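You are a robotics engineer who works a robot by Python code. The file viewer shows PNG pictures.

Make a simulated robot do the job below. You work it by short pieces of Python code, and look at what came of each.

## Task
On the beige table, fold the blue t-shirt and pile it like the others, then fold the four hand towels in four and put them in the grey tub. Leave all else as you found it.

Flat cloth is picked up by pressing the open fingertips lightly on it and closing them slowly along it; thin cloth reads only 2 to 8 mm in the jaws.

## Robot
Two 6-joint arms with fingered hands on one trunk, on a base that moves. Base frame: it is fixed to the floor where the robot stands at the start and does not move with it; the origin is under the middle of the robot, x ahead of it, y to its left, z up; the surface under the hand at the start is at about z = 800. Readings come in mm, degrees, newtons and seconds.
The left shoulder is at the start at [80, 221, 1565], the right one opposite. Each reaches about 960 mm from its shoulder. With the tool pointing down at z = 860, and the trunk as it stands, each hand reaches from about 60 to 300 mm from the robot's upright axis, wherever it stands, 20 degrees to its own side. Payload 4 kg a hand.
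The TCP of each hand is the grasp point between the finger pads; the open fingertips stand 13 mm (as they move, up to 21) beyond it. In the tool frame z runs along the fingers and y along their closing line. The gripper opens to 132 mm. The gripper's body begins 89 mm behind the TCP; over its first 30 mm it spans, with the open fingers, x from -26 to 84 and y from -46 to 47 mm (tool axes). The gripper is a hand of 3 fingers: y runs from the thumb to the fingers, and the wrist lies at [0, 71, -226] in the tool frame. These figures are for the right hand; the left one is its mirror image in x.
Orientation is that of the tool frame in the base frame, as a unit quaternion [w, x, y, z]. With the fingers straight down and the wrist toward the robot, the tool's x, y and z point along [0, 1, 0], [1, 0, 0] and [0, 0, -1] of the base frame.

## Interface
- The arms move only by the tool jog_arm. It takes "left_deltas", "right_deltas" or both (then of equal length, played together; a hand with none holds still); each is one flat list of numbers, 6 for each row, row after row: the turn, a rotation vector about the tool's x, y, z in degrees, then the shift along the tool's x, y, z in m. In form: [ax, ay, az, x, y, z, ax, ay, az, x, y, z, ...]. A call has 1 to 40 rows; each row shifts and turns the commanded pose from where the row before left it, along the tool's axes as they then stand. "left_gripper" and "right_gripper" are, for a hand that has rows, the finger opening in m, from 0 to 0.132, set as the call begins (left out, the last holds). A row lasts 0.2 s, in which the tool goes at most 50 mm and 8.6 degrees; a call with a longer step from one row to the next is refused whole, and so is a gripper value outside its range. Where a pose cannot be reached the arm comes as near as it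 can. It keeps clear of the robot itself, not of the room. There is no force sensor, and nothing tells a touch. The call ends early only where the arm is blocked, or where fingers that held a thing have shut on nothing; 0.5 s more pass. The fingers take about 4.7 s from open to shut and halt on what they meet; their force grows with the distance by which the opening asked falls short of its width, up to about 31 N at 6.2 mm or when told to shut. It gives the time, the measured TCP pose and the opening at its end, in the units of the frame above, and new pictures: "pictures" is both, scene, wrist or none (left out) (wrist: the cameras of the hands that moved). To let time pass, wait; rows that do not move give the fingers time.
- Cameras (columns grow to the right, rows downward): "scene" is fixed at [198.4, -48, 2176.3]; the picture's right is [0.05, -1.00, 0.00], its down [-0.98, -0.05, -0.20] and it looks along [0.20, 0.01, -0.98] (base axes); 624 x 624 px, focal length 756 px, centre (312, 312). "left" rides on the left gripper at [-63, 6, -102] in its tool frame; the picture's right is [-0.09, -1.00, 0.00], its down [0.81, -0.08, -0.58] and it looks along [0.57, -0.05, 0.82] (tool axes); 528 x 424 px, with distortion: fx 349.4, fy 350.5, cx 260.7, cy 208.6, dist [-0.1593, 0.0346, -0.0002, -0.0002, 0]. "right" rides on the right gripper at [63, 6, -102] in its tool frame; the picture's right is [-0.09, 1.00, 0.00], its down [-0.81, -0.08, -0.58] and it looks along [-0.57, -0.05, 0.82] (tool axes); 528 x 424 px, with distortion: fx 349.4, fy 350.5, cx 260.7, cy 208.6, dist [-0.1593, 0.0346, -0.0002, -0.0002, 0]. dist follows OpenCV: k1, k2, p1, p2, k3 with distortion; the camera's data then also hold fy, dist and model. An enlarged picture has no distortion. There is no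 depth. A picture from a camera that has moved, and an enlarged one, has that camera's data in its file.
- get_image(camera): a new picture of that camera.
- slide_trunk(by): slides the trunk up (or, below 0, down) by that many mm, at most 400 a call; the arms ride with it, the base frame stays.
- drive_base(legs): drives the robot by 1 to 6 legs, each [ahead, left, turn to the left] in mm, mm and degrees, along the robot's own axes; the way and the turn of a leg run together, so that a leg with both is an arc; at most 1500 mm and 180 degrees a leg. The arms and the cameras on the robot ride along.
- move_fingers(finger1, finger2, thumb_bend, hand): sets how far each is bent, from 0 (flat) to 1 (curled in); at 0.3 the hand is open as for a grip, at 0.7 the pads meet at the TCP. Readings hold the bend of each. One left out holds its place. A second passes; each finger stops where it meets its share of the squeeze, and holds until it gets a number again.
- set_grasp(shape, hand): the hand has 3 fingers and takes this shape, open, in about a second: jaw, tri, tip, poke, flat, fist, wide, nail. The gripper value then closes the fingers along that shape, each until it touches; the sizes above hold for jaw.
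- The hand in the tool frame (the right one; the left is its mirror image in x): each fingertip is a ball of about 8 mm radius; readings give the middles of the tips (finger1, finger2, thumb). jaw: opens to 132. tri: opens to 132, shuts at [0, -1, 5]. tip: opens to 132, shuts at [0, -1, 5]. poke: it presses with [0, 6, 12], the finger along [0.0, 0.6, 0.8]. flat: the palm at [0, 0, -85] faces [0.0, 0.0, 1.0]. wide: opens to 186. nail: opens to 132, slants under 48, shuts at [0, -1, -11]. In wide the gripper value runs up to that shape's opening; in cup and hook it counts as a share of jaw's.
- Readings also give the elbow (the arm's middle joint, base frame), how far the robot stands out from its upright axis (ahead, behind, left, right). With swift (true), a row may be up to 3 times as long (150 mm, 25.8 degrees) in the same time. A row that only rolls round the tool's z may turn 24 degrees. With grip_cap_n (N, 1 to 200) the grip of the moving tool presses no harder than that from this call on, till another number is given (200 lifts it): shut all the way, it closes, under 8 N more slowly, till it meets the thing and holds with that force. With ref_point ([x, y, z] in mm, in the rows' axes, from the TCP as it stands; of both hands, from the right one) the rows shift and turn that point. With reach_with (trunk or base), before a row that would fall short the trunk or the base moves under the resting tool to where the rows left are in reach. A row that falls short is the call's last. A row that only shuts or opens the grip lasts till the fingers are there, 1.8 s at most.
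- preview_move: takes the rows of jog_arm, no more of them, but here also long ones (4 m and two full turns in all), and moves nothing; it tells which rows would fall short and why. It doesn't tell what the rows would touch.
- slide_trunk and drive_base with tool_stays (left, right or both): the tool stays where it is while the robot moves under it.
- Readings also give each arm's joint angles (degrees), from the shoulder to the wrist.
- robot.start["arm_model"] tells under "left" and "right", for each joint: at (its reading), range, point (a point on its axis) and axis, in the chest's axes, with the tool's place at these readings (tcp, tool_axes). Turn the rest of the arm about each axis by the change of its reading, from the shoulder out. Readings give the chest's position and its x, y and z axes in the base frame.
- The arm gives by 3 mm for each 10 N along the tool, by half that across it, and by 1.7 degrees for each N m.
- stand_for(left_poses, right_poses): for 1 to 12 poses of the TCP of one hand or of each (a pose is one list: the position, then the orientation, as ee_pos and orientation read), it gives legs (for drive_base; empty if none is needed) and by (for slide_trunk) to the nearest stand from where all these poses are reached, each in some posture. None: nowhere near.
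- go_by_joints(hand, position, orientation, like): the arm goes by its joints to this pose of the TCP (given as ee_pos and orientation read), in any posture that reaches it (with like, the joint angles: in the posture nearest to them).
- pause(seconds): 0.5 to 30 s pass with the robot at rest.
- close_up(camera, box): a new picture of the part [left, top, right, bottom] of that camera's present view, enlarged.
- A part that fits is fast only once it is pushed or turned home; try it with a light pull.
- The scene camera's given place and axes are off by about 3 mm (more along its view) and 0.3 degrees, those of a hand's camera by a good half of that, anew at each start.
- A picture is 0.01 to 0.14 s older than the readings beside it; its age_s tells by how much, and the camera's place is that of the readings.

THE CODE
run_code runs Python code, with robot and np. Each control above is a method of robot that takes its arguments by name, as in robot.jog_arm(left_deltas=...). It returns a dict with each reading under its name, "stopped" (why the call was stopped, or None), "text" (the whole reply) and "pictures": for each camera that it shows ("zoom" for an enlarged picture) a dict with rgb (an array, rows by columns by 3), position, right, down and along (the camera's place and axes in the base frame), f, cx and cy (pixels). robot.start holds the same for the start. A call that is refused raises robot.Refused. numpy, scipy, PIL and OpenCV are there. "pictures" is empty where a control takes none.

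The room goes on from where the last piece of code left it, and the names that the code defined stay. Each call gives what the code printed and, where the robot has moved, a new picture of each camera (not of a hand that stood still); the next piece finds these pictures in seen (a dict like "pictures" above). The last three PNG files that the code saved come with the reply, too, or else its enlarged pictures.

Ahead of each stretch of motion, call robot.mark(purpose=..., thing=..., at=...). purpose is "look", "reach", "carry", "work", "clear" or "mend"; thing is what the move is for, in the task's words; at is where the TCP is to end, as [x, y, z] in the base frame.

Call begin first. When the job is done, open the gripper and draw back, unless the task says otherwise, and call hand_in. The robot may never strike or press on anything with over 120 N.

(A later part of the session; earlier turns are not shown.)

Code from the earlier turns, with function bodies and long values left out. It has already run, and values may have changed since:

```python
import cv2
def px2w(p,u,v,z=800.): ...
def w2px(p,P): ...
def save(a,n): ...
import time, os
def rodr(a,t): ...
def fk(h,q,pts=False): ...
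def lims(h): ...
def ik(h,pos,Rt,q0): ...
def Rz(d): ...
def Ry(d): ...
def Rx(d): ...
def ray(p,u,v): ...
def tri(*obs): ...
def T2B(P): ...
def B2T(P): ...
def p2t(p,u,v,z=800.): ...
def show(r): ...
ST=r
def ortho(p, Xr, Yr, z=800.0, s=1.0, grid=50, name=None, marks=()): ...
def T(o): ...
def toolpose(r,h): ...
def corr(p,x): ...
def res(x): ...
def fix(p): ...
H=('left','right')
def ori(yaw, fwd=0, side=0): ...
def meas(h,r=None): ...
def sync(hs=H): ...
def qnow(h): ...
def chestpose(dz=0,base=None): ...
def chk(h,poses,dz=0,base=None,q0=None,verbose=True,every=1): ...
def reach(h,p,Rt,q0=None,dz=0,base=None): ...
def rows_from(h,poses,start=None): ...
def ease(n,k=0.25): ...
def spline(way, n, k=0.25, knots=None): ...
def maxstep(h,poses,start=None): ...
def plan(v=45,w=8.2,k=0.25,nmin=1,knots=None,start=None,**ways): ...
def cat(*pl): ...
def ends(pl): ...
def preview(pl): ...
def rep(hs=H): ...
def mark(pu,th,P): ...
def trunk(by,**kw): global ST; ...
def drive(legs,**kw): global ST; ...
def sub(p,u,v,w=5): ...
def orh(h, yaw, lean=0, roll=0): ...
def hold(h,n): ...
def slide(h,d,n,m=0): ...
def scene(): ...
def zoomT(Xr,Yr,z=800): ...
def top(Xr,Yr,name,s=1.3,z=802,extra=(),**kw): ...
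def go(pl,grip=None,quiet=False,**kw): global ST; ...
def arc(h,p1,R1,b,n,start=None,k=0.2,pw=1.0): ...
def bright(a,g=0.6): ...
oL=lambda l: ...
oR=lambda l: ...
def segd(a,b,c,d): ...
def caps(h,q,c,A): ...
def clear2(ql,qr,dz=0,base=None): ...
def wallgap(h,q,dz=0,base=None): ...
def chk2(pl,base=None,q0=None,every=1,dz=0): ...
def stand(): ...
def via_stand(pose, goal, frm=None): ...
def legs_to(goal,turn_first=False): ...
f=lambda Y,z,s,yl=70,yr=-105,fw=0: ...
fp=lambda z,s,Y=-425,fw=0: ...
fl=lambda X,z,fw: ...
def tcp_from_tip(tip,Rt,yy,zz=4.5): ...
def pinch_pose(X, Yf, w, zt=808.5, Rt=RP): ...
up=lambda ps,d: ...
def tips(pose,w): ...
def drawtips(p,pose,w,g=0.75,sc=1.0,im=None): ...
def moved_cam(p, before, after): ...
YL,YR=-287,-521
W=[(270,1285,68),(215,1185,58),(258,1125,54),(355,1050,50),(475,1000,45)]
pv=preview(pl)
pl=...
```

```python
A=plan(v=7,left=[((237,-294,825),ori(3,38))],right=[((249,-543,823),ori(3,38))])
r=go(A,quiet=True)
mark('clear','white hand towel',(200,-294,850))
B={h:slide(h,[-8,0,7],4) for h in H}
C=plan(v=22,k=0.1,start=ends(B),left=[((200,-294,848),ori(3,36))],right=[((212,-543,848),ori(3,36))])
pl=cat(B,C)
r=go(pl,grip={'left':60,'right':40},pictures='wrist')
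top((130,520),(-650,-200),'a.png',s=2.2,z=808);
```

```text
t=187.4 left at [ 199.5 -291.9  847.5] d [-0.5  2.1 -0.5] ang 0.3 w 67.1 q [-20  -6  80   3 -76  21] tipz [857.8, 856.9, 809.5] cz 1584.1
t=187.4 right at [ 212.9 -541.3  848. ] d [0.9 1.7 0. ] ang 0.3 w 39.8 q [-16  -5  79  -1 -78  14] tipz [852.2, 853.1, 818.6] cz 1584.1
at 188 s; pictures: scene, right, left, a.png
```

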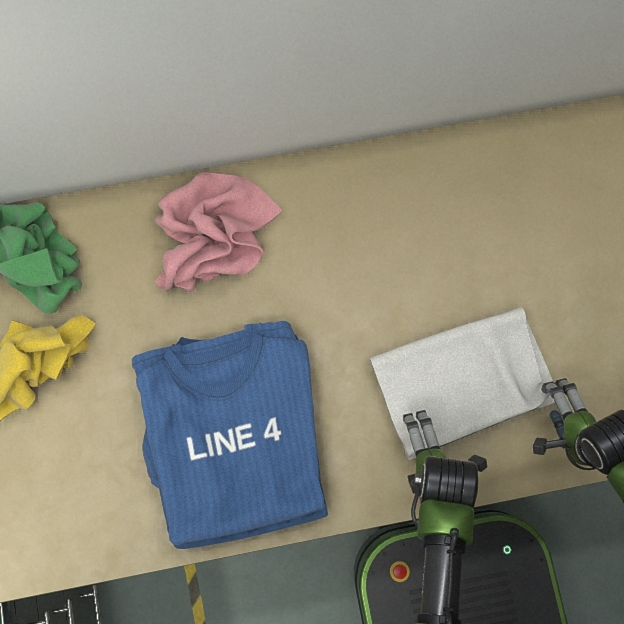

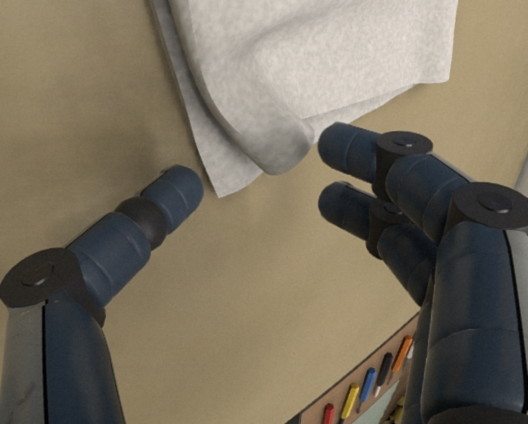

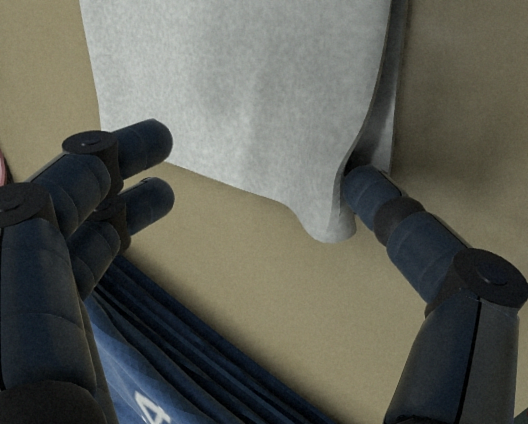

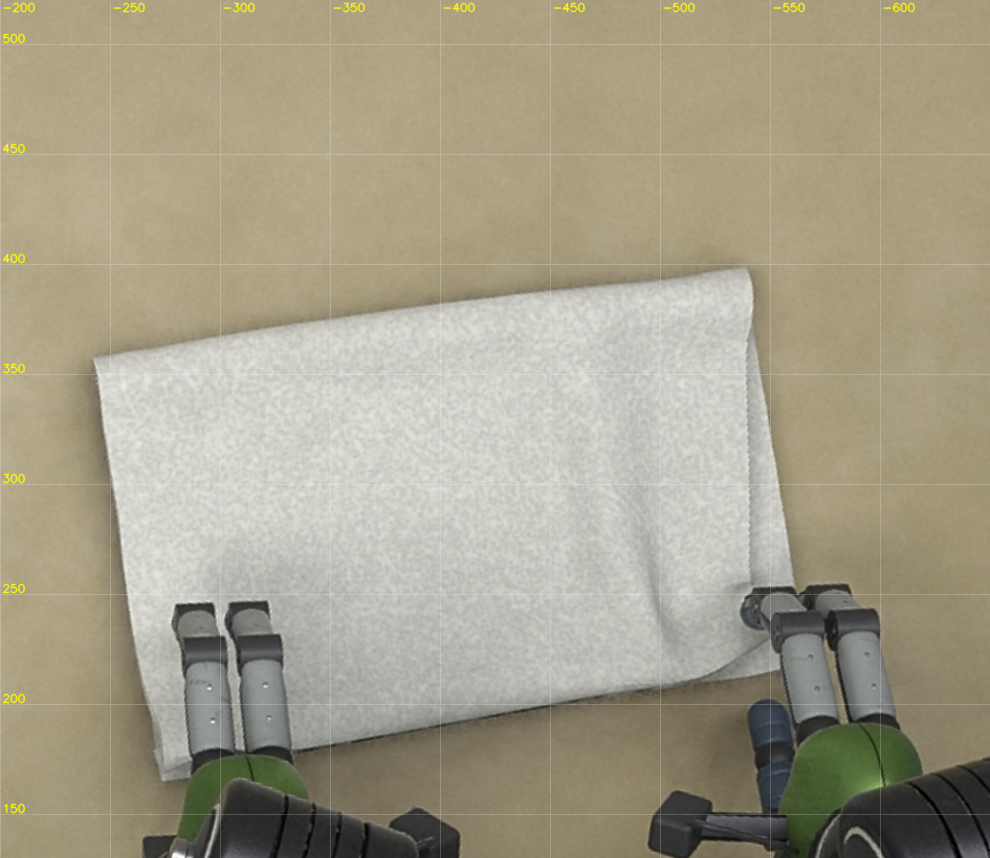

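```python
a=robot.close_up(camera='left',box=[240,100,440,260])['pictures']['zoom']; b=robot.close_up(camera='right',box=[150,40,390,233])['pictures']['zoom']
save(np.hstack([bright(a['rgb'],.8),b['rgb']]),'a.png'); print(ST['left_fingertips'],ST['left_bend'])
p,Rt=meas('left'); print(p+Rt@np.array(ST['left_fingertips'][2]))
```

```text
[[-12.1, 37.9, 5.4], [12.1, 37.7, 5.3], [0.0, -45.3, 4.3]] [0.52, 0.52, 0.48]
[ 165.37810296 -294.27600545  817.46037599]
at 188 s; pictures: a.png
```

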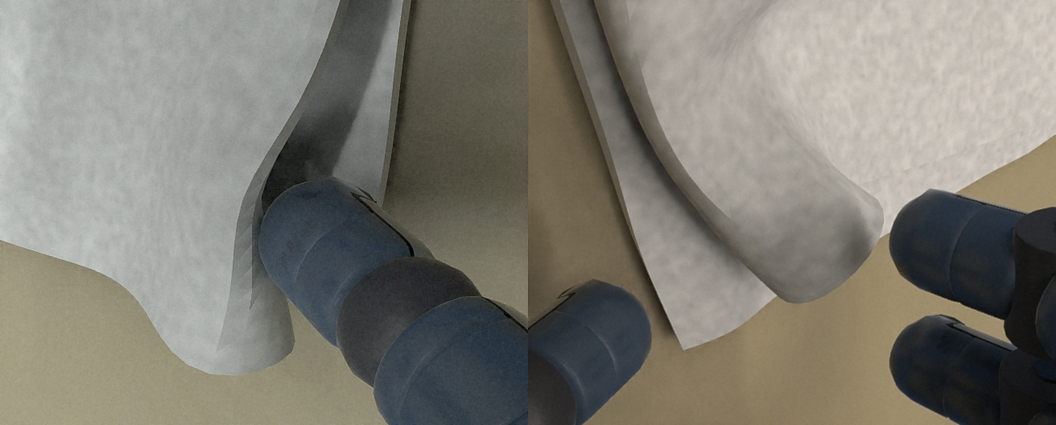

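```python
mark('reach','white hand towel',(290,-400,930))
pl=plan(knots=[0,0.8,2.2,4],v=35,left=[((190,-294,862),ori(3,24)),((200,-320,925),ori(40,12)),((275,-385,930),ori(97,0))],right=[((205,-548,870),ori(3,33)),((150,-620,950),ori(3,30)),((90,-680,1000),ori(3,32))])
pv=preview(pl); chk2(pl,every=4)
if 'every row is in reach' in pv['text']:
    r=go({h:pl[h][:8] for h in H},pictures='wrist')
    top((100,480),(-650,-200),'a.png',s=2.2,z=808);
```

```text
19 rows: every row is in reach
left fingertips at the last pose, as now bent (base frame): [[355.0, -268.0, 924.0], [332.0, -277.0, 924.0], [371.0, -346.0, 925.0]]
right fingertips at the last pose, as now bent (base frame): [[269.0, -619.0, 1010.0], [275.0, -642.0, 1011.0], [225.0, -645.0, 981.0]]
0 [198, -294, 849] e0 [-20, -5, 79, 4, -78, 21] wall557 | [212, -543, 850] e0 [-15, -5, 78, -1, -78, 13] wall543 gap 74
4 [190, -294, 865] e0 [-17, -1, 79, 8, -93, 22] wall549 | [203, -550, 874] e0 [-14, -6, 85, 0, -86, 11] wall552 gap 80
8 [196, -312, 917] e0 [-15, 1, 85, 24, -101, 45] wall518 | [164, -603, 934] e0 [-5, -14, 103, -1, -98, 2] wall592 gap 153
12 [216, -339, 928] e0 [-14, 5, 82, 35, -91, 73] wall495 | [127, -645, 973] e0 [4, -21, 114, -3, -103, -7] wall628 gap 203
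16 [262, -375, 930] e0 [-16, 11, 73, 39, -75, 99] wall436 | [97, -674, 997] e0 [13, -25, 121, -4, -103, -16] wall658 gap 253
18 [275, -385, 930] e0 [-17, 13, 70, 39, -70, 105] wall421 | [90, -680, 1000] e0 [15, -26, 122, -4, -103, -18] wall665 gap 269
t=189.8 left at [ 194.1 -303.9  904.4] d [ 0.1  1.9 -0.2] ang 0.2 w 60.8 q [ -15    0   85   20 -100   39] tipz [902.7, 900.2, 882.3] cz 1584.1
t=189.8 right at [ 175.9 -585.1  918.7] d [0.8 2.3 0.1] ang 0.4 w 39.4 q [ -8 -13  99  -1 -94   6] tipz [921.0, 921.6, 892.0] cz 1584.1
at 190 s; pictures: scene, right, left, a.png
```

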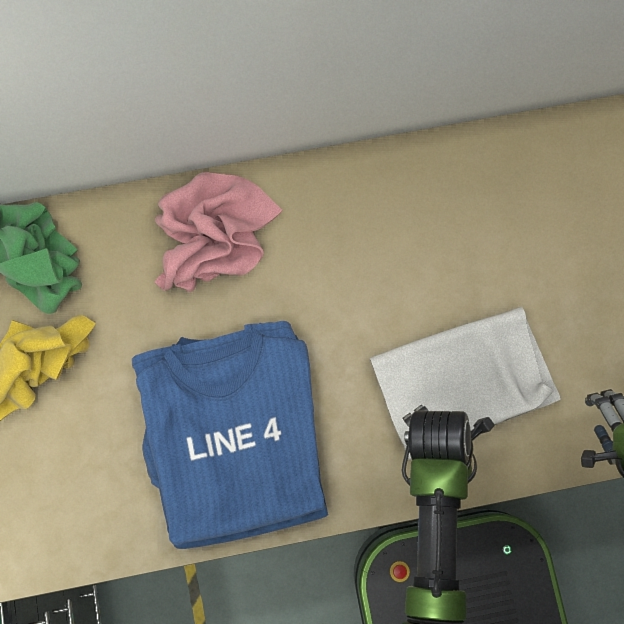

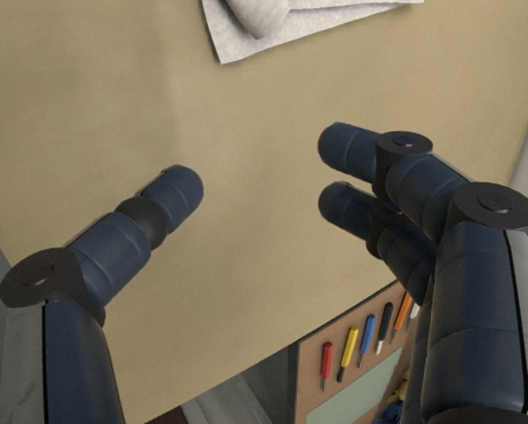

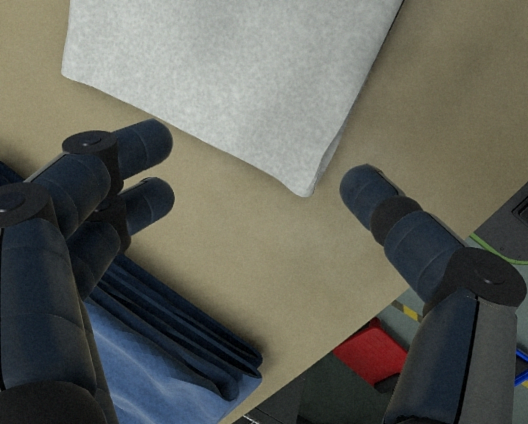

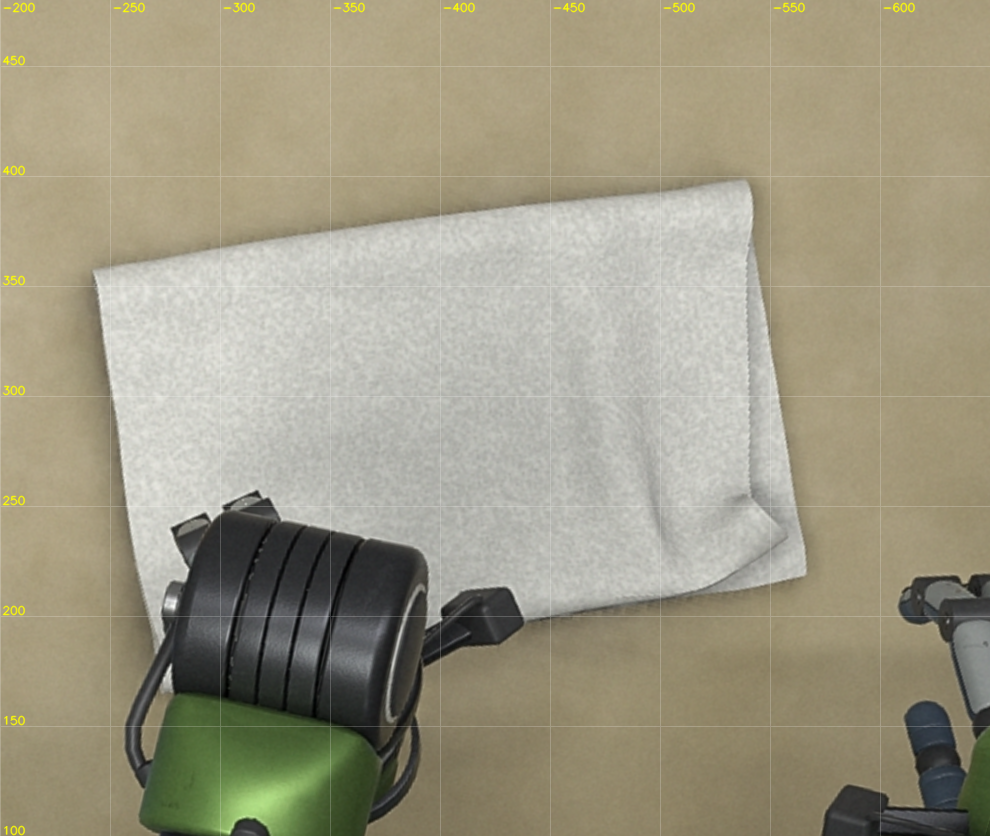

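```python
pl=plan(v=35,left=[((287,-405,920),ori(99))],right=[((90,-680,1000),ori(3,32))])
r=go(pl,quiet=True)
trunk(-80)
g=(np.array([287,-405,818.]),ori(99))
r=go(plan(v=10,left=[g]),pictures='wrist'); a=bright(r['pictures']['left']['rgb'],.8)
mark('work','white hand towel',(287,-405,818))
r=go({'left':hold('left',11)},grip={'left':0},pictures='wrist'); print(ST['left_fingertips'],ST['left_bend'])
save(np.hstack([a,bright(r['pictures']['left']['rgb'],.8)]),'a.png')
top((100,480),(-650,-200),'b.png',s=2.2,z=808);
```

```text
None
t=194.4 left at [ 286.6 -403.5  840. ] d [0. 0. 0.] ang 0.0 w 60.8 q [-19  16  66  39 -66 106] tipz [826.5, 826.6, 828.7] cz 1504.4
t=194.4 right at [  90.  -677.9  920.9] d [0. 0. 0.] ang 0.0 w 39.4 q [  14  -27  123   -4 -103  -18] tipz [923.4, 924.0, 894.1] cz 1504.4
t=195.6 left at [ 287.4 -404.7  819.6] d [0.4 0.3 1.6] ang 0.3 w 60.8 q [-19  17  60  40 -62 104] tipz [806.2, 807.1, 808.2] cz 1504.5
t=201.1 left at [ 287.9 -404.8  819.1] d [0.9 0.2 1.1] ang 0.3 w 9.4 q [-19  17  60  40 -62 104] tipz [807.6, 806.7, 808.7] cz 1504.4
[[-12.5, 11.4, 3.5], [11.6, 9.4, 4.4], [-0.2, -11.3, 2.4]] [0.69, 0.7, 0.67]
at 202 s; pictures: scene, right, left, a.png, b.png
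```

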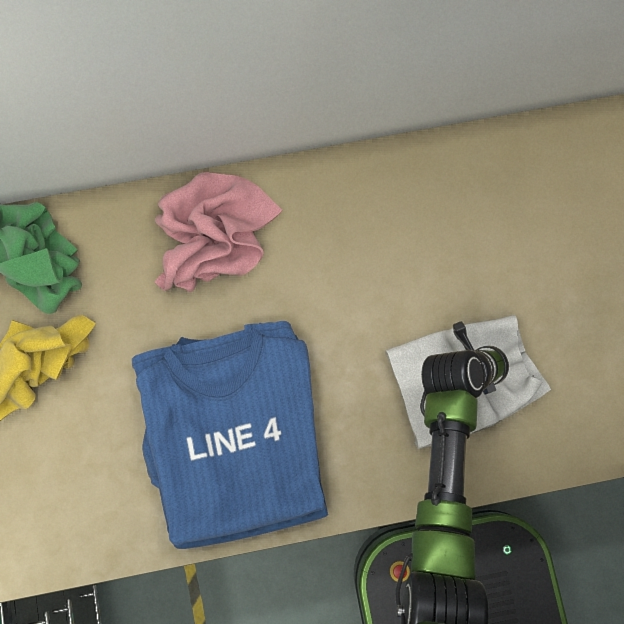

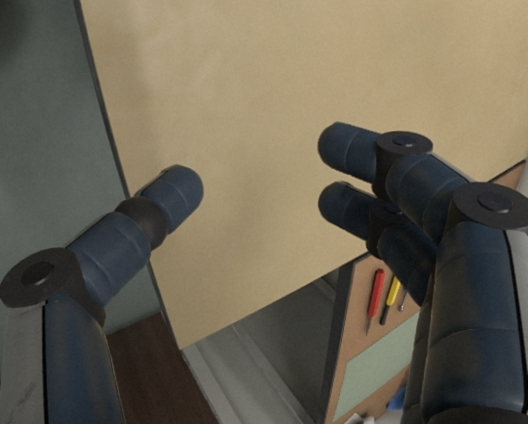

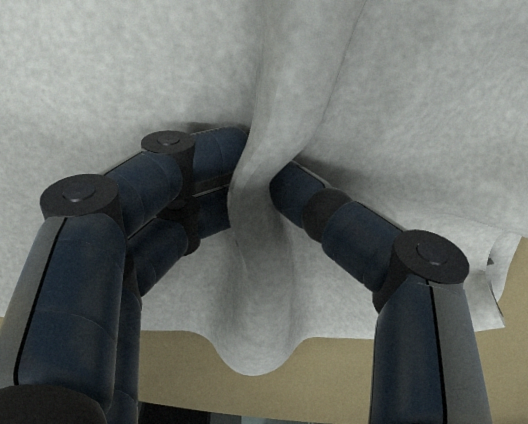

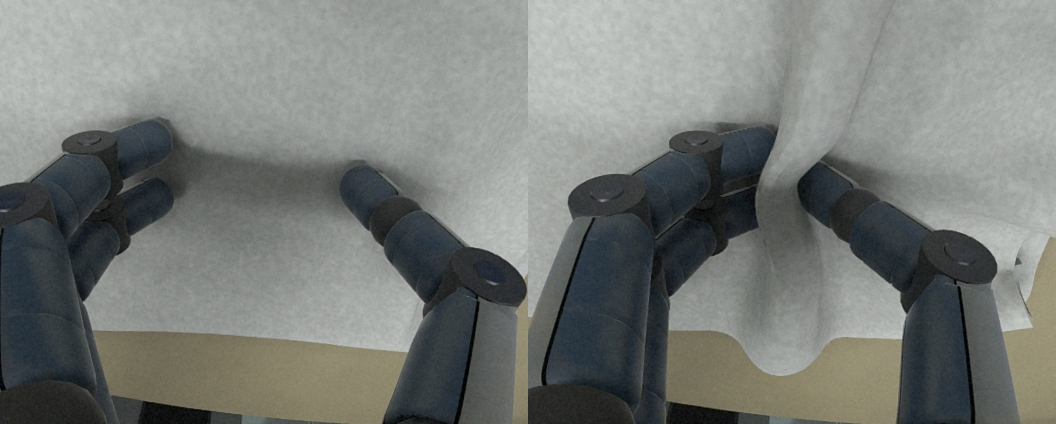

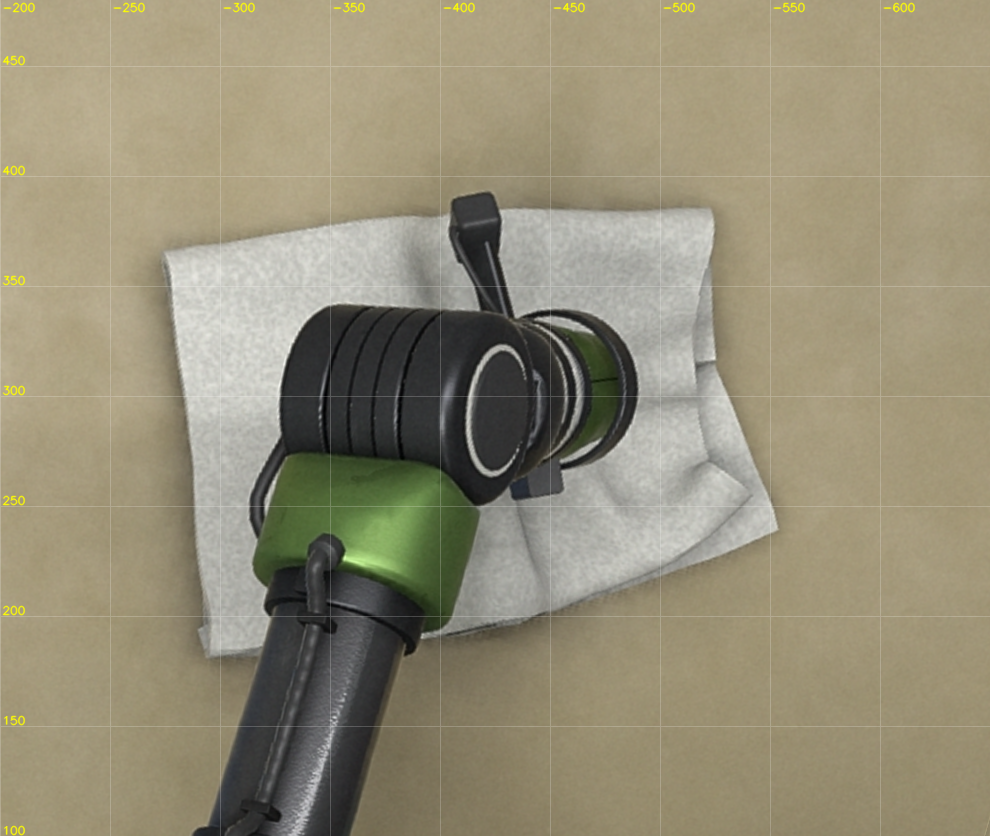

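```python
pl=plan(v=30,left=[((287,-405,950),ori(97)),((287,-405,1070),ori(92))])
pv=preview(pl)
mark('work','white hand towel',(287,-405,1070))
r=go(pl,pictures='wrist'); print(ST['left_bend'])
zz=zoomT((150,450),(-620,-280)); save(cv2.resize(zz['rgb'],None,fx=1.4,fy=1.4),'a.png')
```

```text
10 rows: every row is in reach
left fingertips at the last pose, as now bent (base frame): [[382.0, -313.0, 1066.0], [360.0, -321.0, 1066.0], [377.0, -337.0, 1068.0]]
t=205.3 left at [ 287.4 -405.3 1069.7] d [ 0.4 -0.3 -0.3] ang 0.3 w 9.0 q [ -19   20   99   37 -100  124] tipz [1056.7, 1057.3, 1060.3] cz 1504.3
[0.69, 0.7, 0.67]
at 206 s; pictures: scene, left, a.png
```

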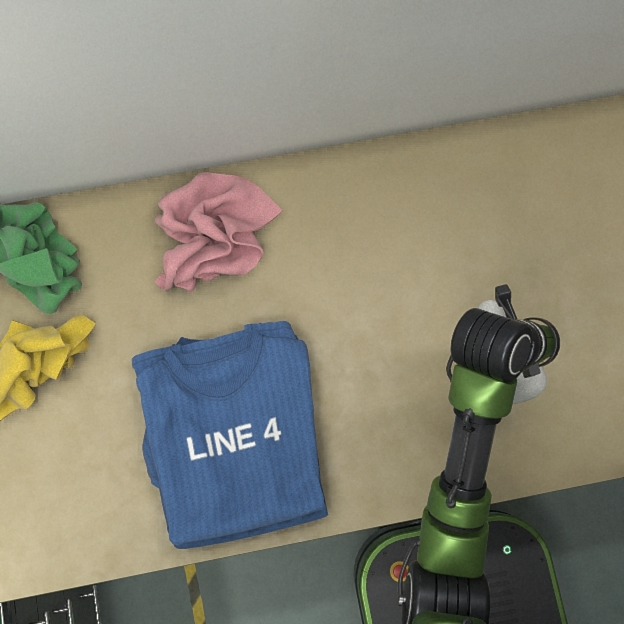

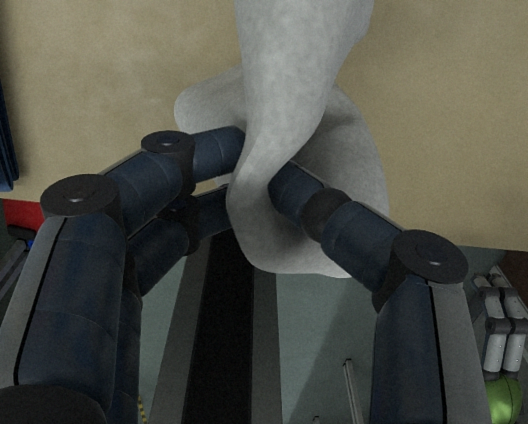

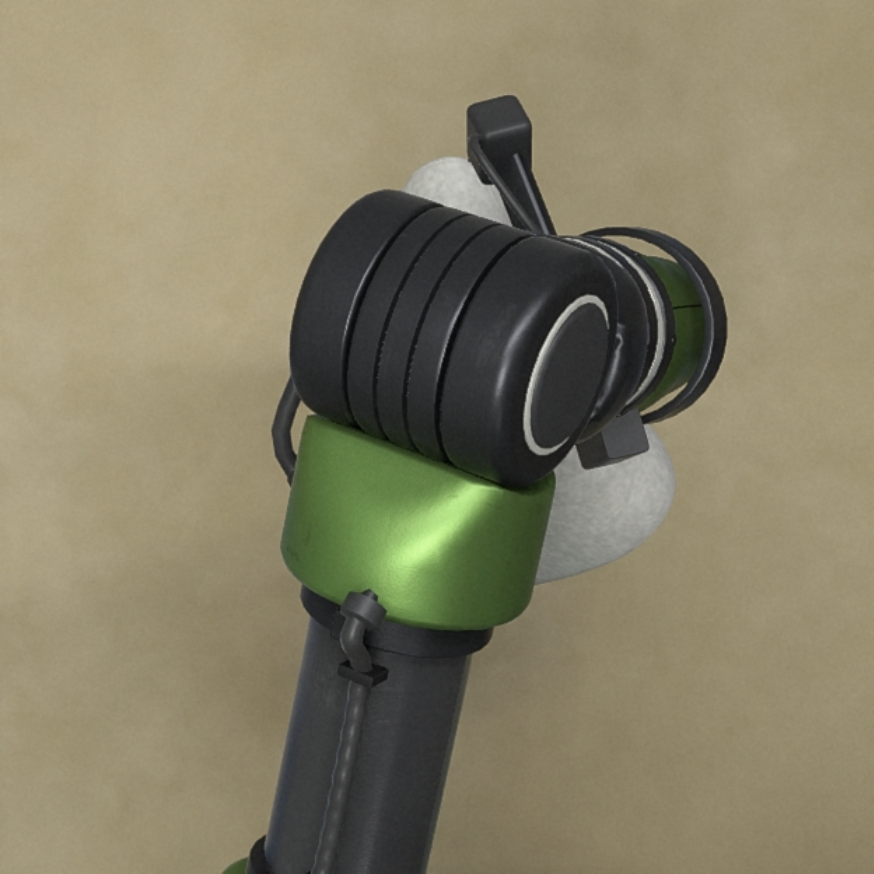

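```python
pl=plan(v=30,left=[((270,-330,985),ori(92,0,42))])
pv=preview(pl); chk2(pl,every=3)
mark('mend','white hand towel',(270,-330,985))
if 'every row is in reach' in pv['text']:
    r=go(pl,pictures='wrist'); time.sleep(0.7)
    zz=zoomT((150,420),(-500,-230)); save(cv2.resize(zz['rgb'],None,fx=1.4,fy=1.4),'a.png')
```

```text
6 rows: every row is in reach
left fingertips at the last pose, as now bent (base frame): [[348.0, -243.0, 989.0], [326.0, -252.0, 987.0], [341.0, -263.0, 976.0]]
0 [285, -397, 1060] e0 [-20, 20, 98, 33, -101, 123] wall410 gap 264
3 [275, -353, 1011] e0 [-26, 20, 90, 10, -103, 121] wall420 gap 242
5 [270, -330, 985] e0 [-29, 20, 82, -2, -102, 120] wall425 gap 213
t=210.3 left at [ 270.5 -330.2  984.9] d [ 0.5 -0.2 -0.1] ang 0.3 w 9.0 q [ -29   20   83   -2 -102  121] tipz [982.4, 979.1, 970.6] cz 1504.4
at 211 s; pictures: scene, left, a.png
```

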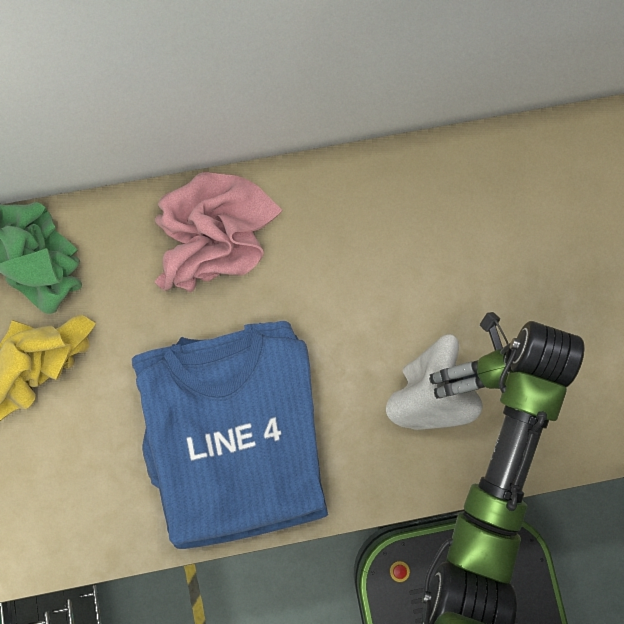

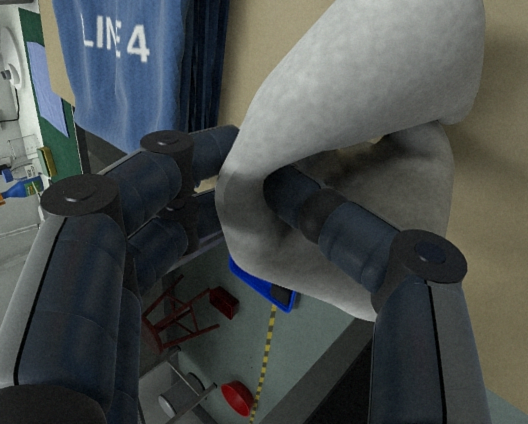

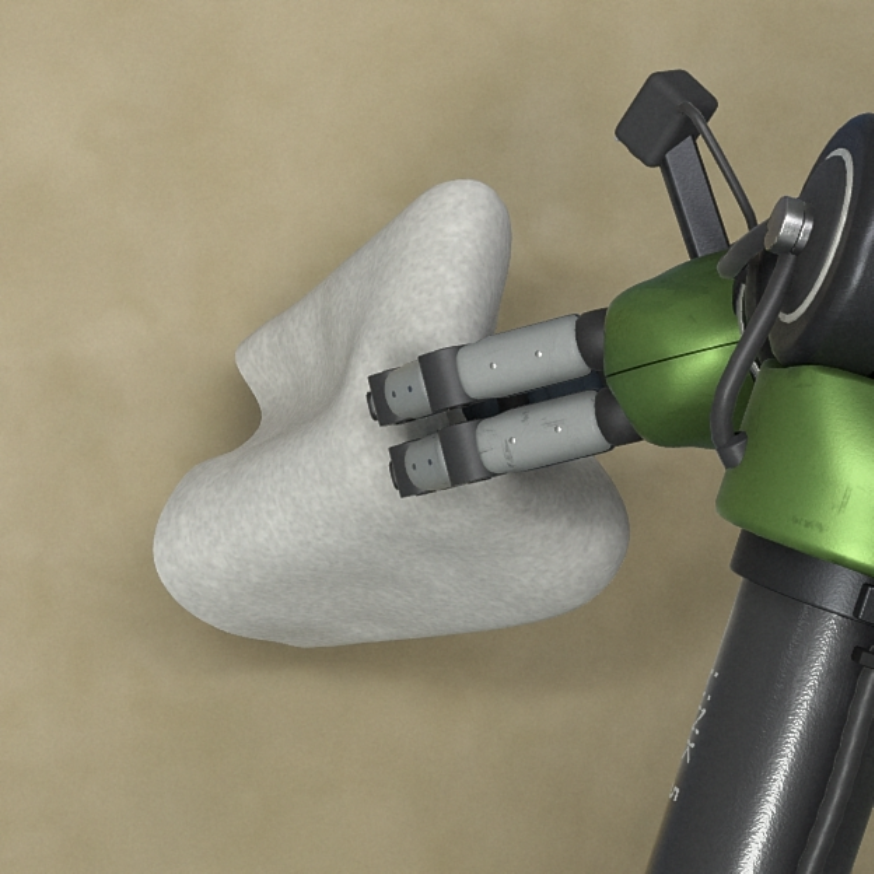

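```python
pl=plan(v=26,left=[((262,-385,945),ori(92,0,42)),((255,-450,885),ori(92,0,38)),((250,-510,832),ori(92,0,32))])
pv=preview(pl); chk2(pl,every=3)
mark('mend','white hand towel',(250,-510,832))
if 'every row is in reach' in pv['text']:
    r=go(pl,pictures='wrist')
    top((100,420),(-620,-270),'a.png',s=2.8,z=815)
```

```text
11 rows: left hand would fall short: row 11 (row 11: the arm is stretched; short by 3.0 mm and 0.0 degrees; the last pose is in reach with the trunk moved by -100.0 mm; with reach_with the robot looks for a place from which the rows are in reach)
left fingertips at the last pose, as now bent (base frame): [[371.0, -422.0, 834.0], [348.0, -430.0, 832.0], [365.0, -444.0, 826.0]]
0 [269, -339, 979] e0 [-30, 20, 80, -2, -101, 121] wall427 gap 205
3 [261, -395, 937] e0 [-35, 24, 68, -2, -92, 127] wall434 gap 161
6 [255, -449, 886] e0 [-39, 30, 50, 1, -78, 131] wall440 gap 135
9 [251, -502, 839] e0 [-42, 42, 21, 5, -58, 131] wall445 gap 121
10 [250, -510, 832] e3 [-43, 46, 12, 7, -52, 130] wall447 gap 117
at 211 s; pictures: scene
```

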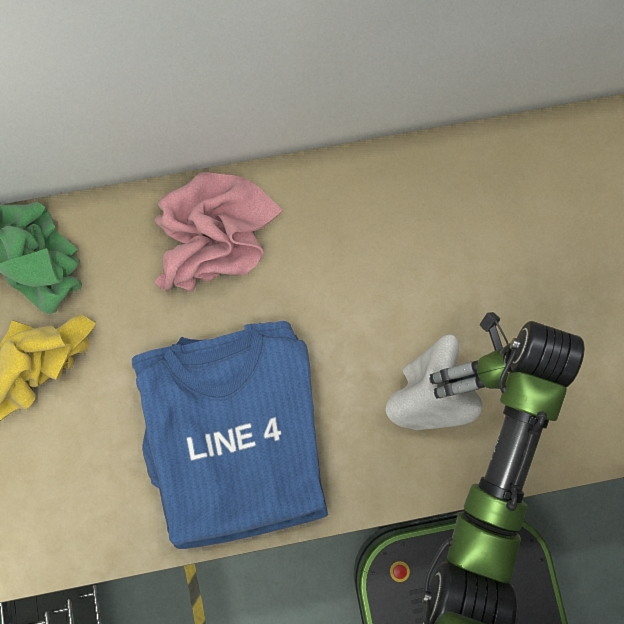

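```python
pl=plan(v=26,left=[((258,-380,940),ori(92,0,42)),((248,-438,882),ori(92,0,38)),((240,-490,833),ori(92,0,30))])
pv=preview(pl)
mark('mend','white hand towel',(240,-490,833))
if 'every row is in reach' in pv['text']:
    r=go(pl,pictures='wrist')
    top((100,420),(-600,-250),'a.png',s=2.8,z=815)
```

```text
10 rows: every row is in reach
left fingertips at the last pose, as now bent (base frame): [[357.0, -404.0, 834.0], [334.0, -412.0, 833.0], [351.0, -427.0, 827.0]]
t=213.8 left at [ 240.5 -490.6  833.1] d [ 0.5 -0.6  0.1] ang 0.6 w 9.0 q [-42  33  39   7 -64 131] tipz [826.5, 826.3, 819.7] cz 1504.4
at 214 s; pictures: scene, left, a.png
```

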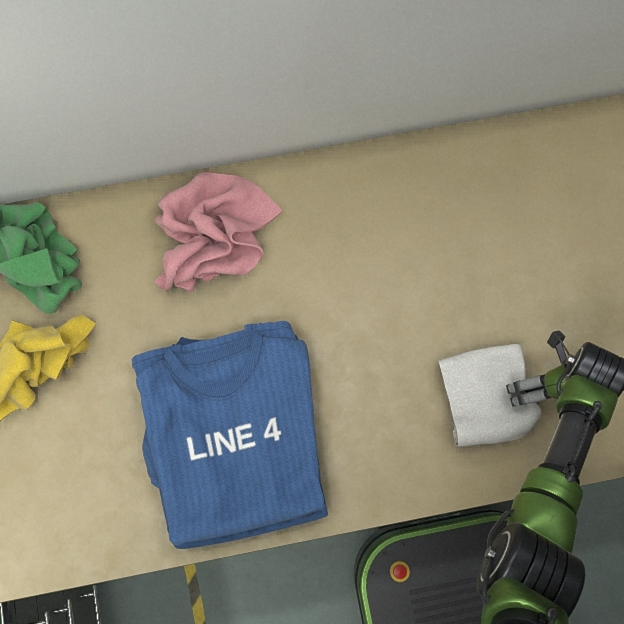

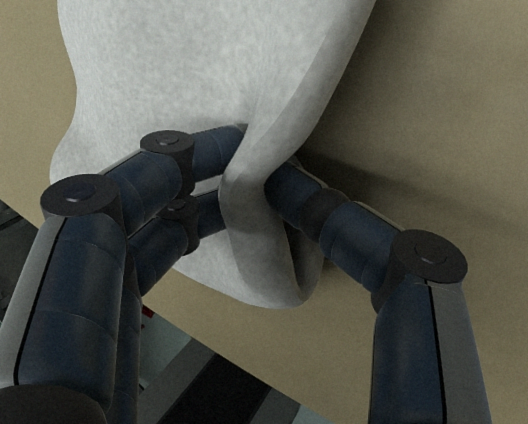

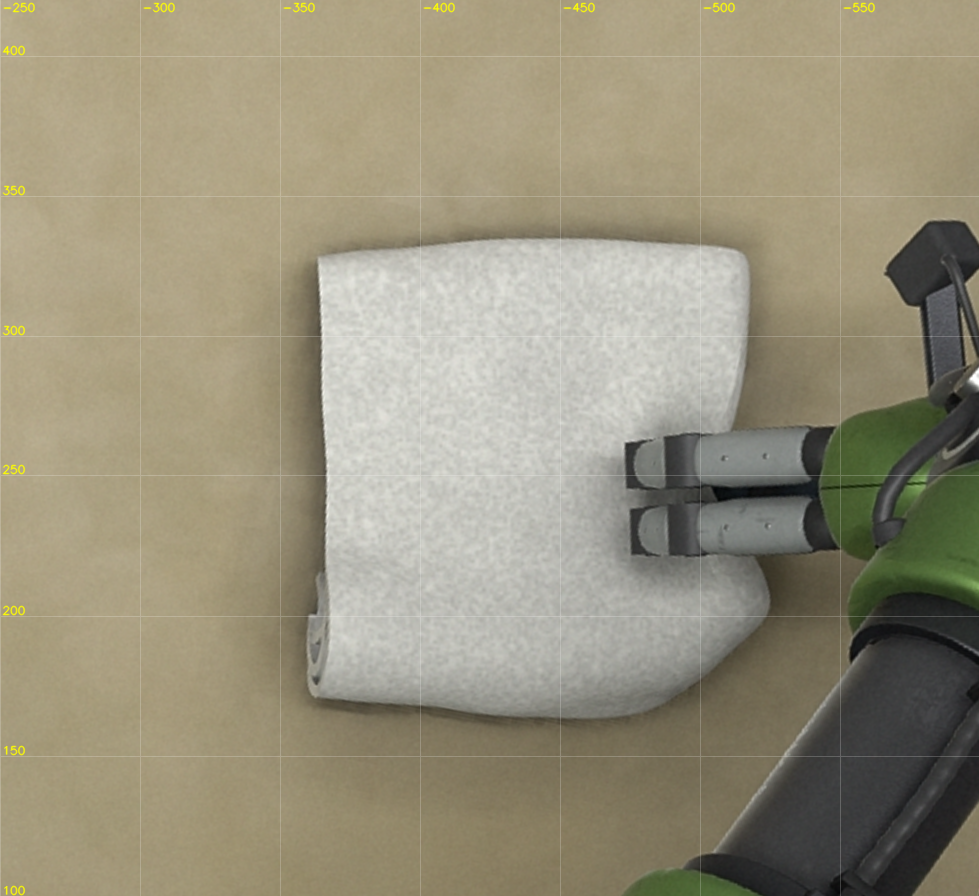

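```python
q0={'left':np.array([0,10,60,0,-100,0.])}
for b in ((-130,-400,0,1504),(-80,-400,0,1560),(-40,-400,0,1584)):
    print(b); chk2({'left':[((325,-437,850),ori(0,-12)),((320,-437,822),ori(0,-15)),((310,-437,816),ori(0,-15)),((300,-437,950),ori(0,25)),((300,-437,1100),ori(0,50))]},base=b,q0=q0)
for b in ((-20,75,0,1504),(-20,75,0,1560),(-20,40,12,1560)):
    print('tub',b); chk2({'left':[((480,750,1120),ori(0,50)),((505,750,1000),ori(0,35)),((440,750,905),ori(0,28)),((350,750,832),ori(0,15)),((350,585,832),ori(0,15))]},base=b,q0=q0)
```

```text
(-130, -400, 0, 1504)
0 [325, -437, 850] e0 [-28, 38, 28, 23, -113, 27] wall274 gap 177
1 [320, -437, 822] e15 [-27, 43, 12, 23, -104, 23] wall282 gap 173
2 [310, -437, 816] e13 [-28, 42, 12, 23, -104, 23] wall290 gap 167
3 [300, -437, 950] e4 [-39, 4, 100, 10, -115, 43] wall448 gap 110
4 [300, -437, 1100] e13 [-49, -1, 125, -9, -115, 45] wall454 gap 97
(-80, -400, 0, 1560)
0 [325, -437, 850] e0 [-30, 35, 21, 24, -103, 26] wall274 gap 148
1 [320, -437, 822] e20 [-30, 38, 12, 25, -98, 22] wall286 gap 152
2 [310, -437, 816] e19 [-31, 37, 12, 25, -97, 23] wall294 gap 150
3 [300, -437, 950] e0 [-44, -2, 98, 11, -107, 46] wall446 gap 79
4 [300, -437, 1100] e0 [-56, -8, 124, -9, -110, 53] wall455 gap 85
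(-40, -400, 0, 1584)
0 [325, -437, 850] e0 [-33, 28, 30, 26, -103, 28] wall274 gap 138
1 [320, -437, 822] e16 [-32, 34, 12, 26, -95, 23] wall281 gap 146
2 [310, -437, 816] e16 [-33, 34, 12, 27, -94, 23] wall291 gap 147
3 [300, -437, 950] e0 [-48, -6, 98, 12, -102, 50] wall446 gap 74
4 [300, -437, 1100] e0 [-63, -12, 124, -9, -107, 60] wall455 gap 91
tub (-20, 75, 0, 1504)
0 [480, 750, 1120] e0 [57, 30, 87, 9, -111, -54] wall275 gap 316
1 [505, 750, 1000] e0 [51, 35, 63, -4, -101, -51] wall250 gap 316
2 [440, 750, 905] e0 [53, 32, 53, -10, -92, -53] wall315 gap 316
3 [350, 750, 832] e0 [57, 32, 41, -21, -87, -53] wall355 gap 316
4 [350, 585, 832] e0 [44, 6, 78, -18, -103, -45] wall355 gap 316
tub (-20, 75, 0, 1560)
0 [480, 750, 1120] e0 [57, 27, 82, 8, -103, -55] wall275 gap 316
1 [505, 750, 1000] e0 [51, 36, 52, -4, -91, -51] wall250 gap 316
2 [440, 750, 905] e0 [54, 37, 35, -10, -79, -51] wall315 gap 316
3 [350, 750, 832] e12 [57, 42, 12, -22, -69, -46] wall362 gap 316
4 [350, 585, 832] e0 [44, 9, 65, -17, -93, -42] wall355 gap 316
tub (-20, 40, 12, 1560)
0 [480, 750, 1120] e0 [43, 35, 69, 8, -98, -53] wall275 gap 316
1 [505, 750, 1000] e0 [37, 55, 15, -4, -73, -47] wall250 gap 316
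2 [440, 750, 905] e21 [39, 49, 12, -10, -67, -46] wall325 gap 316
3 [350, 750, 832] e42 [42, 44, 12, -22, -68, -43] wall381 gap 316
4 [350, 585, 832] e0 [30, 19, 51, -17, -89, -39] wall355 gap 316
at 214 s; pictures: none, as the robot has not moved
```

```python
Gq=(-110,-500,0,1504.4)
chk2({'left':[((322,-437,860),ori(0,-8)),((322,-437,822),ori(0,-11)),((308,-437,817),ori(0,-11)),((300,-437,950),ori(0,28)),((330,-437,1100),ori(0,52))]},base=Gq,q0=q0)
hv=via_stand(((322,-437,890),ori(0,2)),Gq); print(hv[0])
mark('clear','white hand towel',hv[0])
A={'left':[(np.array([240,-492,834.]),ori(92,0,28)),(np.array([240,-494,836.]),ori(92,0,24)),(np.array([240,-498,838.]),ori(92,0,18)),(np.array([240,-506,843.]),ori(92,0,12))]}
B=plan(v=30,k=0.1,start=ends(A),knots=[0,1,3],left=[((235,-510,885),ori(80,0,5)),hv])
pl=cat(A,B); pv=preview(pl)
if 'every row is in reach' in pv['text']:
    r=go(pl,grip={'left':28},pictures='wrist')
    top((100,420),(-600,-250),'a.png',s=2.8,z=815)
```

```text
0 [322, -437, 860] e50 [-20, 27, 41, 16, -115, 21] wall264 gap 244
1 [322, -437, 822] e17 [-19, 27, 39, 16, -115, 19] wall271 gap 248
2 [308, -437, 817] e19 [-19, 25, 42, 17, -115, 20] wall285 gap 242
3 [300, -437, 950] e3 [-29, -8, 113, 6, -115, 31] wall455 gap 181
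4 [330, -437, 1100] e0 [-35, -10, 135, -7, -115, 31] wall425 gap 193
[ 182.70972072 -341.0076696   890.        ]
20 rows: left hand would fall short: row 18, 19, 20 (row 18: joint 5 at its end (1 is at the shoulder); short by 27.0 mm and 8.0 degrees; no clear posture reaches the last pose from here; it does with the base 300.0 mm ahead and 0.0 to the left; it does with the tool turned by [7.0, -29.0, 0.0] degrees about the base axes; with reach_with the robot looks for a place from which the rows are in reach)
left fingertips at the last pose, as now bent (base frame): [[271.0, -298.0, 885.0], [265.0, -275.0, 886.0], [249.0, -291.0, 887.0]]
at 214 s; pictures: scene
```

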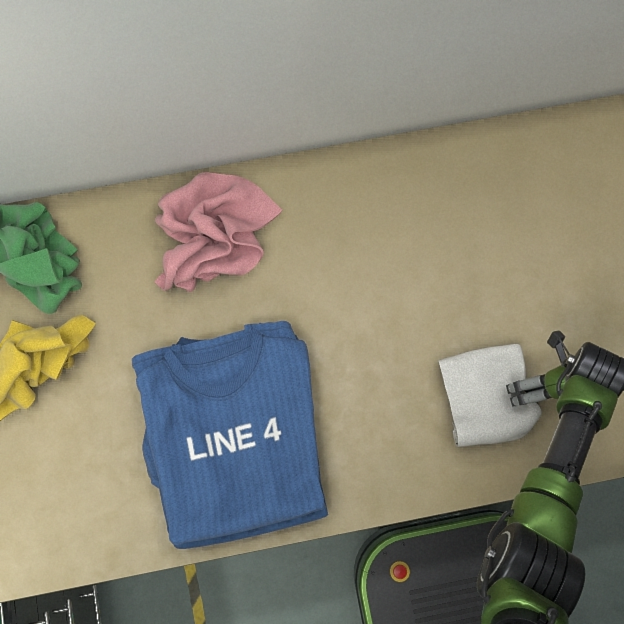

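```python
Gq=(-35,-510,0,1584)
chk2({'left':[((322,-437,880),ori(0,0)),((322,-437,850),ori(0,-6)),((322,-437,822),ori(0,-11)),((308,-437,817),ori(0,-11)),((310,-437,950),ori(0,25)),((380,-400,1100),ori(0,50))]},base=Gq,q0=q0)
mark('clear','white hand towel',(240,-506,925))
A={'left':[(np.array([240,-492,834.]),ori(92,0,28)),(np.array([240,-494,836.]),ori(92,0,24)),(np.array([240,-498,838.]),ori(92,0,18)),(np.array([240,-506,843.]),ori(92,0,12)),(np.array([240,-512,850.]),ori(90,0,8))]}
r=go(A,grip={'left':28},pictures='wrist')
trunk(80)
top((100,420),(-600,-250),'a.png',s=2.8,z=815);
```

```text
0 [322, -437, 880] e1 [-23, 2, 76, 16, -115, 25] wall323 gap 211
1 [322, -437, 850] e0 [-22, 8, 62, 17, -113, 22] wall299 gap 229
2 [322, -437, 822] e0 [-21, 16, 43, 17, -108, 19] wall280 gap 247
3 [308, -437, 817] e0 [-21, 14, 46, 17, -108, 19] wall294 gap 247
4 [310, -437, 950] e0 [-32, -16, 107, 8, -104, 33] wall436 gap 179
5 [380, -400, 1100] e0 [-28, -21, 130, -5, -101, 27] wall375 gap 228
t=216.0 left at [ 240.7 -512.3  849.4] d [ 0.7 -0.3 -0.6] ang 0.4 w 26.1 q [-36  21  61  28 -65 118] tipz [839.8, 839.3, 834.3] cz 1504.4
None
t=217.7 left at [ 241.3 -512.8  928.9] d [0. 0. 0.] ang 0.0 w 26.5 q [-36  21  61  28 -65 118] tipz [919.0, 919.3, 913.7] cz 1583.9
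t=217.7 right at [  90.6 -678.5 1000.1] d [0. 0. 0.] ang 0.0 w 39.4 q [  15  -27  123   -4 -103  -18] tipz [1002.5, 1003.1, 973.3] cz 1583.9
at 218 s; pictures: scene, right, left, a.png
```

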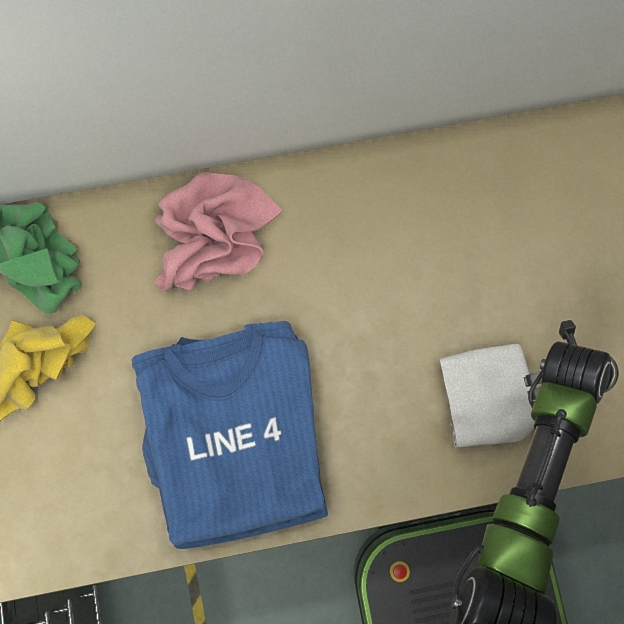

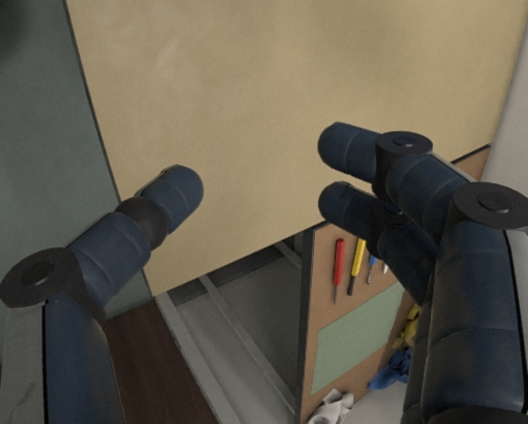

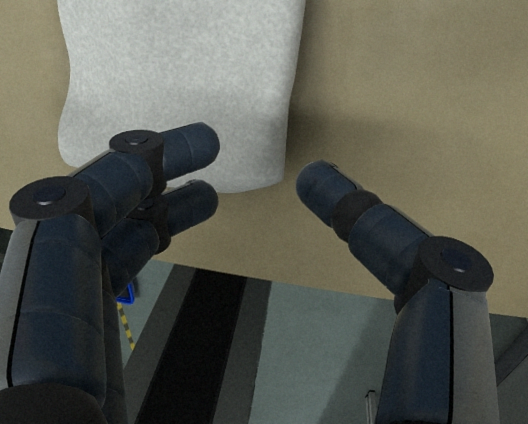

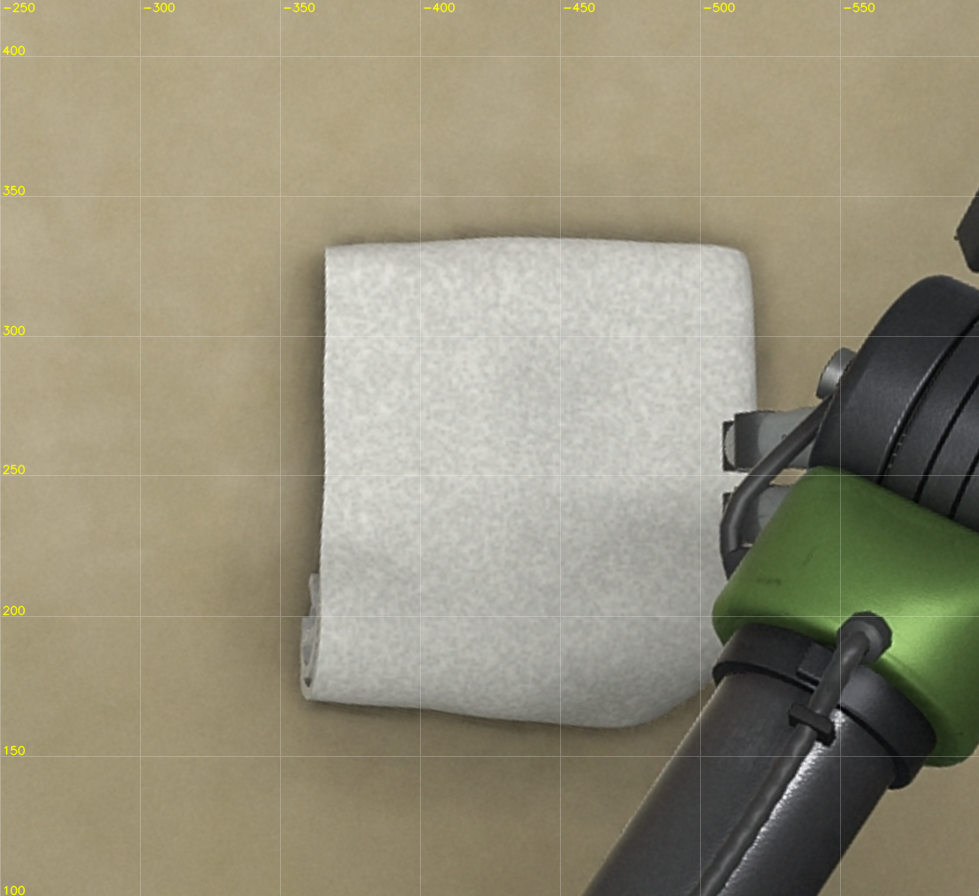

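```python
def by_thumb(P,Rt,w): return np.asarray(P,float)-Rt@np.array([0,-(9+w/2),4.]),Rt
def by_fingers(P,Rt,w): return np.asarray(P,float)-Rt@np.array([0,8+w/2,5.]),Rt
mark('reach','white hand towel',(322,-441,822))
drive(legs_to(Gq))
RB=ori(0,-11); g0=by_thumb((295,-441,819),RB,44)
pl=plan(v=35,knots=[0,3,4],left=[((330,-450,875),ori(8,0)),up(g0,[0,0,14])])
pl=cat(pl,{'left':[up(g0,[0,0,5]),g0]}); pv=preview(pl)
if 'every row is in reach' in pv['text']:
    r=go(pl,grip={'left':44},pictures='wrist'); a=bright(r['pictures']['left']['rgb'],.8)
    mark('work','white hand towel',by_thumb((295,-441,819),RB,10)[0])
    r=go({'left':[by_thumb((295,-441,819),RB,w) for w in (38,32,26,20,15,10,10,10)]},grip={'left':0},pictures='wrist'); print(ST['left_fingertips'],ST['left_bend'])
    save(np.hstack([a,bright(r['pictures']['left']['rgb'],.8)]),'a.png')
```

```text
t 220.5 stopped None
left [ 453.6 -618.8  929.7] w 26.5 q [-35.5, 21.1, 0.0, 61.0, 28.2, -64.9, 117.5]
right [ 303.5 -785.5 1000.4] w 39.4 q [14.6, -27.0, 0.0, 122.8, -3.9, -102.9, -17.7]
base [ -36.8 -508.8] 13.7 chest z 1584.0
18 rows: every row is in reach
left fingertips at the last pose, as now bent (base frame): [[444.0, -359.0, 808.0], [438.0, -335.0, 808.0], [398.0, -357.0, 817.0]]
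t=224.8 left at [ 327.5 -441.   819.7] d [ 1.3 -0.   2.7] ang 0.4 w 43.7 q [ -21   19   38   17 -106   18] tipz [801.2, 801.1, 813.9] cz 1584.1
t=227.1 left at [ 310.9 -441.1  821. ] d [ 1.4 -0.1  0.7] ang 0.3 w 17.6 q [ -22   15   46   18 -109   20] tipz [807.2, 807.1, 815.1] cz 1584.0
[[-12.0, 4.0, 5.1], [11.5, 3.1, 5.4], [0.2, -30.8, 3.9]] [0.71, 0.72, 0.56]
at 227 s; pictures: scene, right, left, a.png
```

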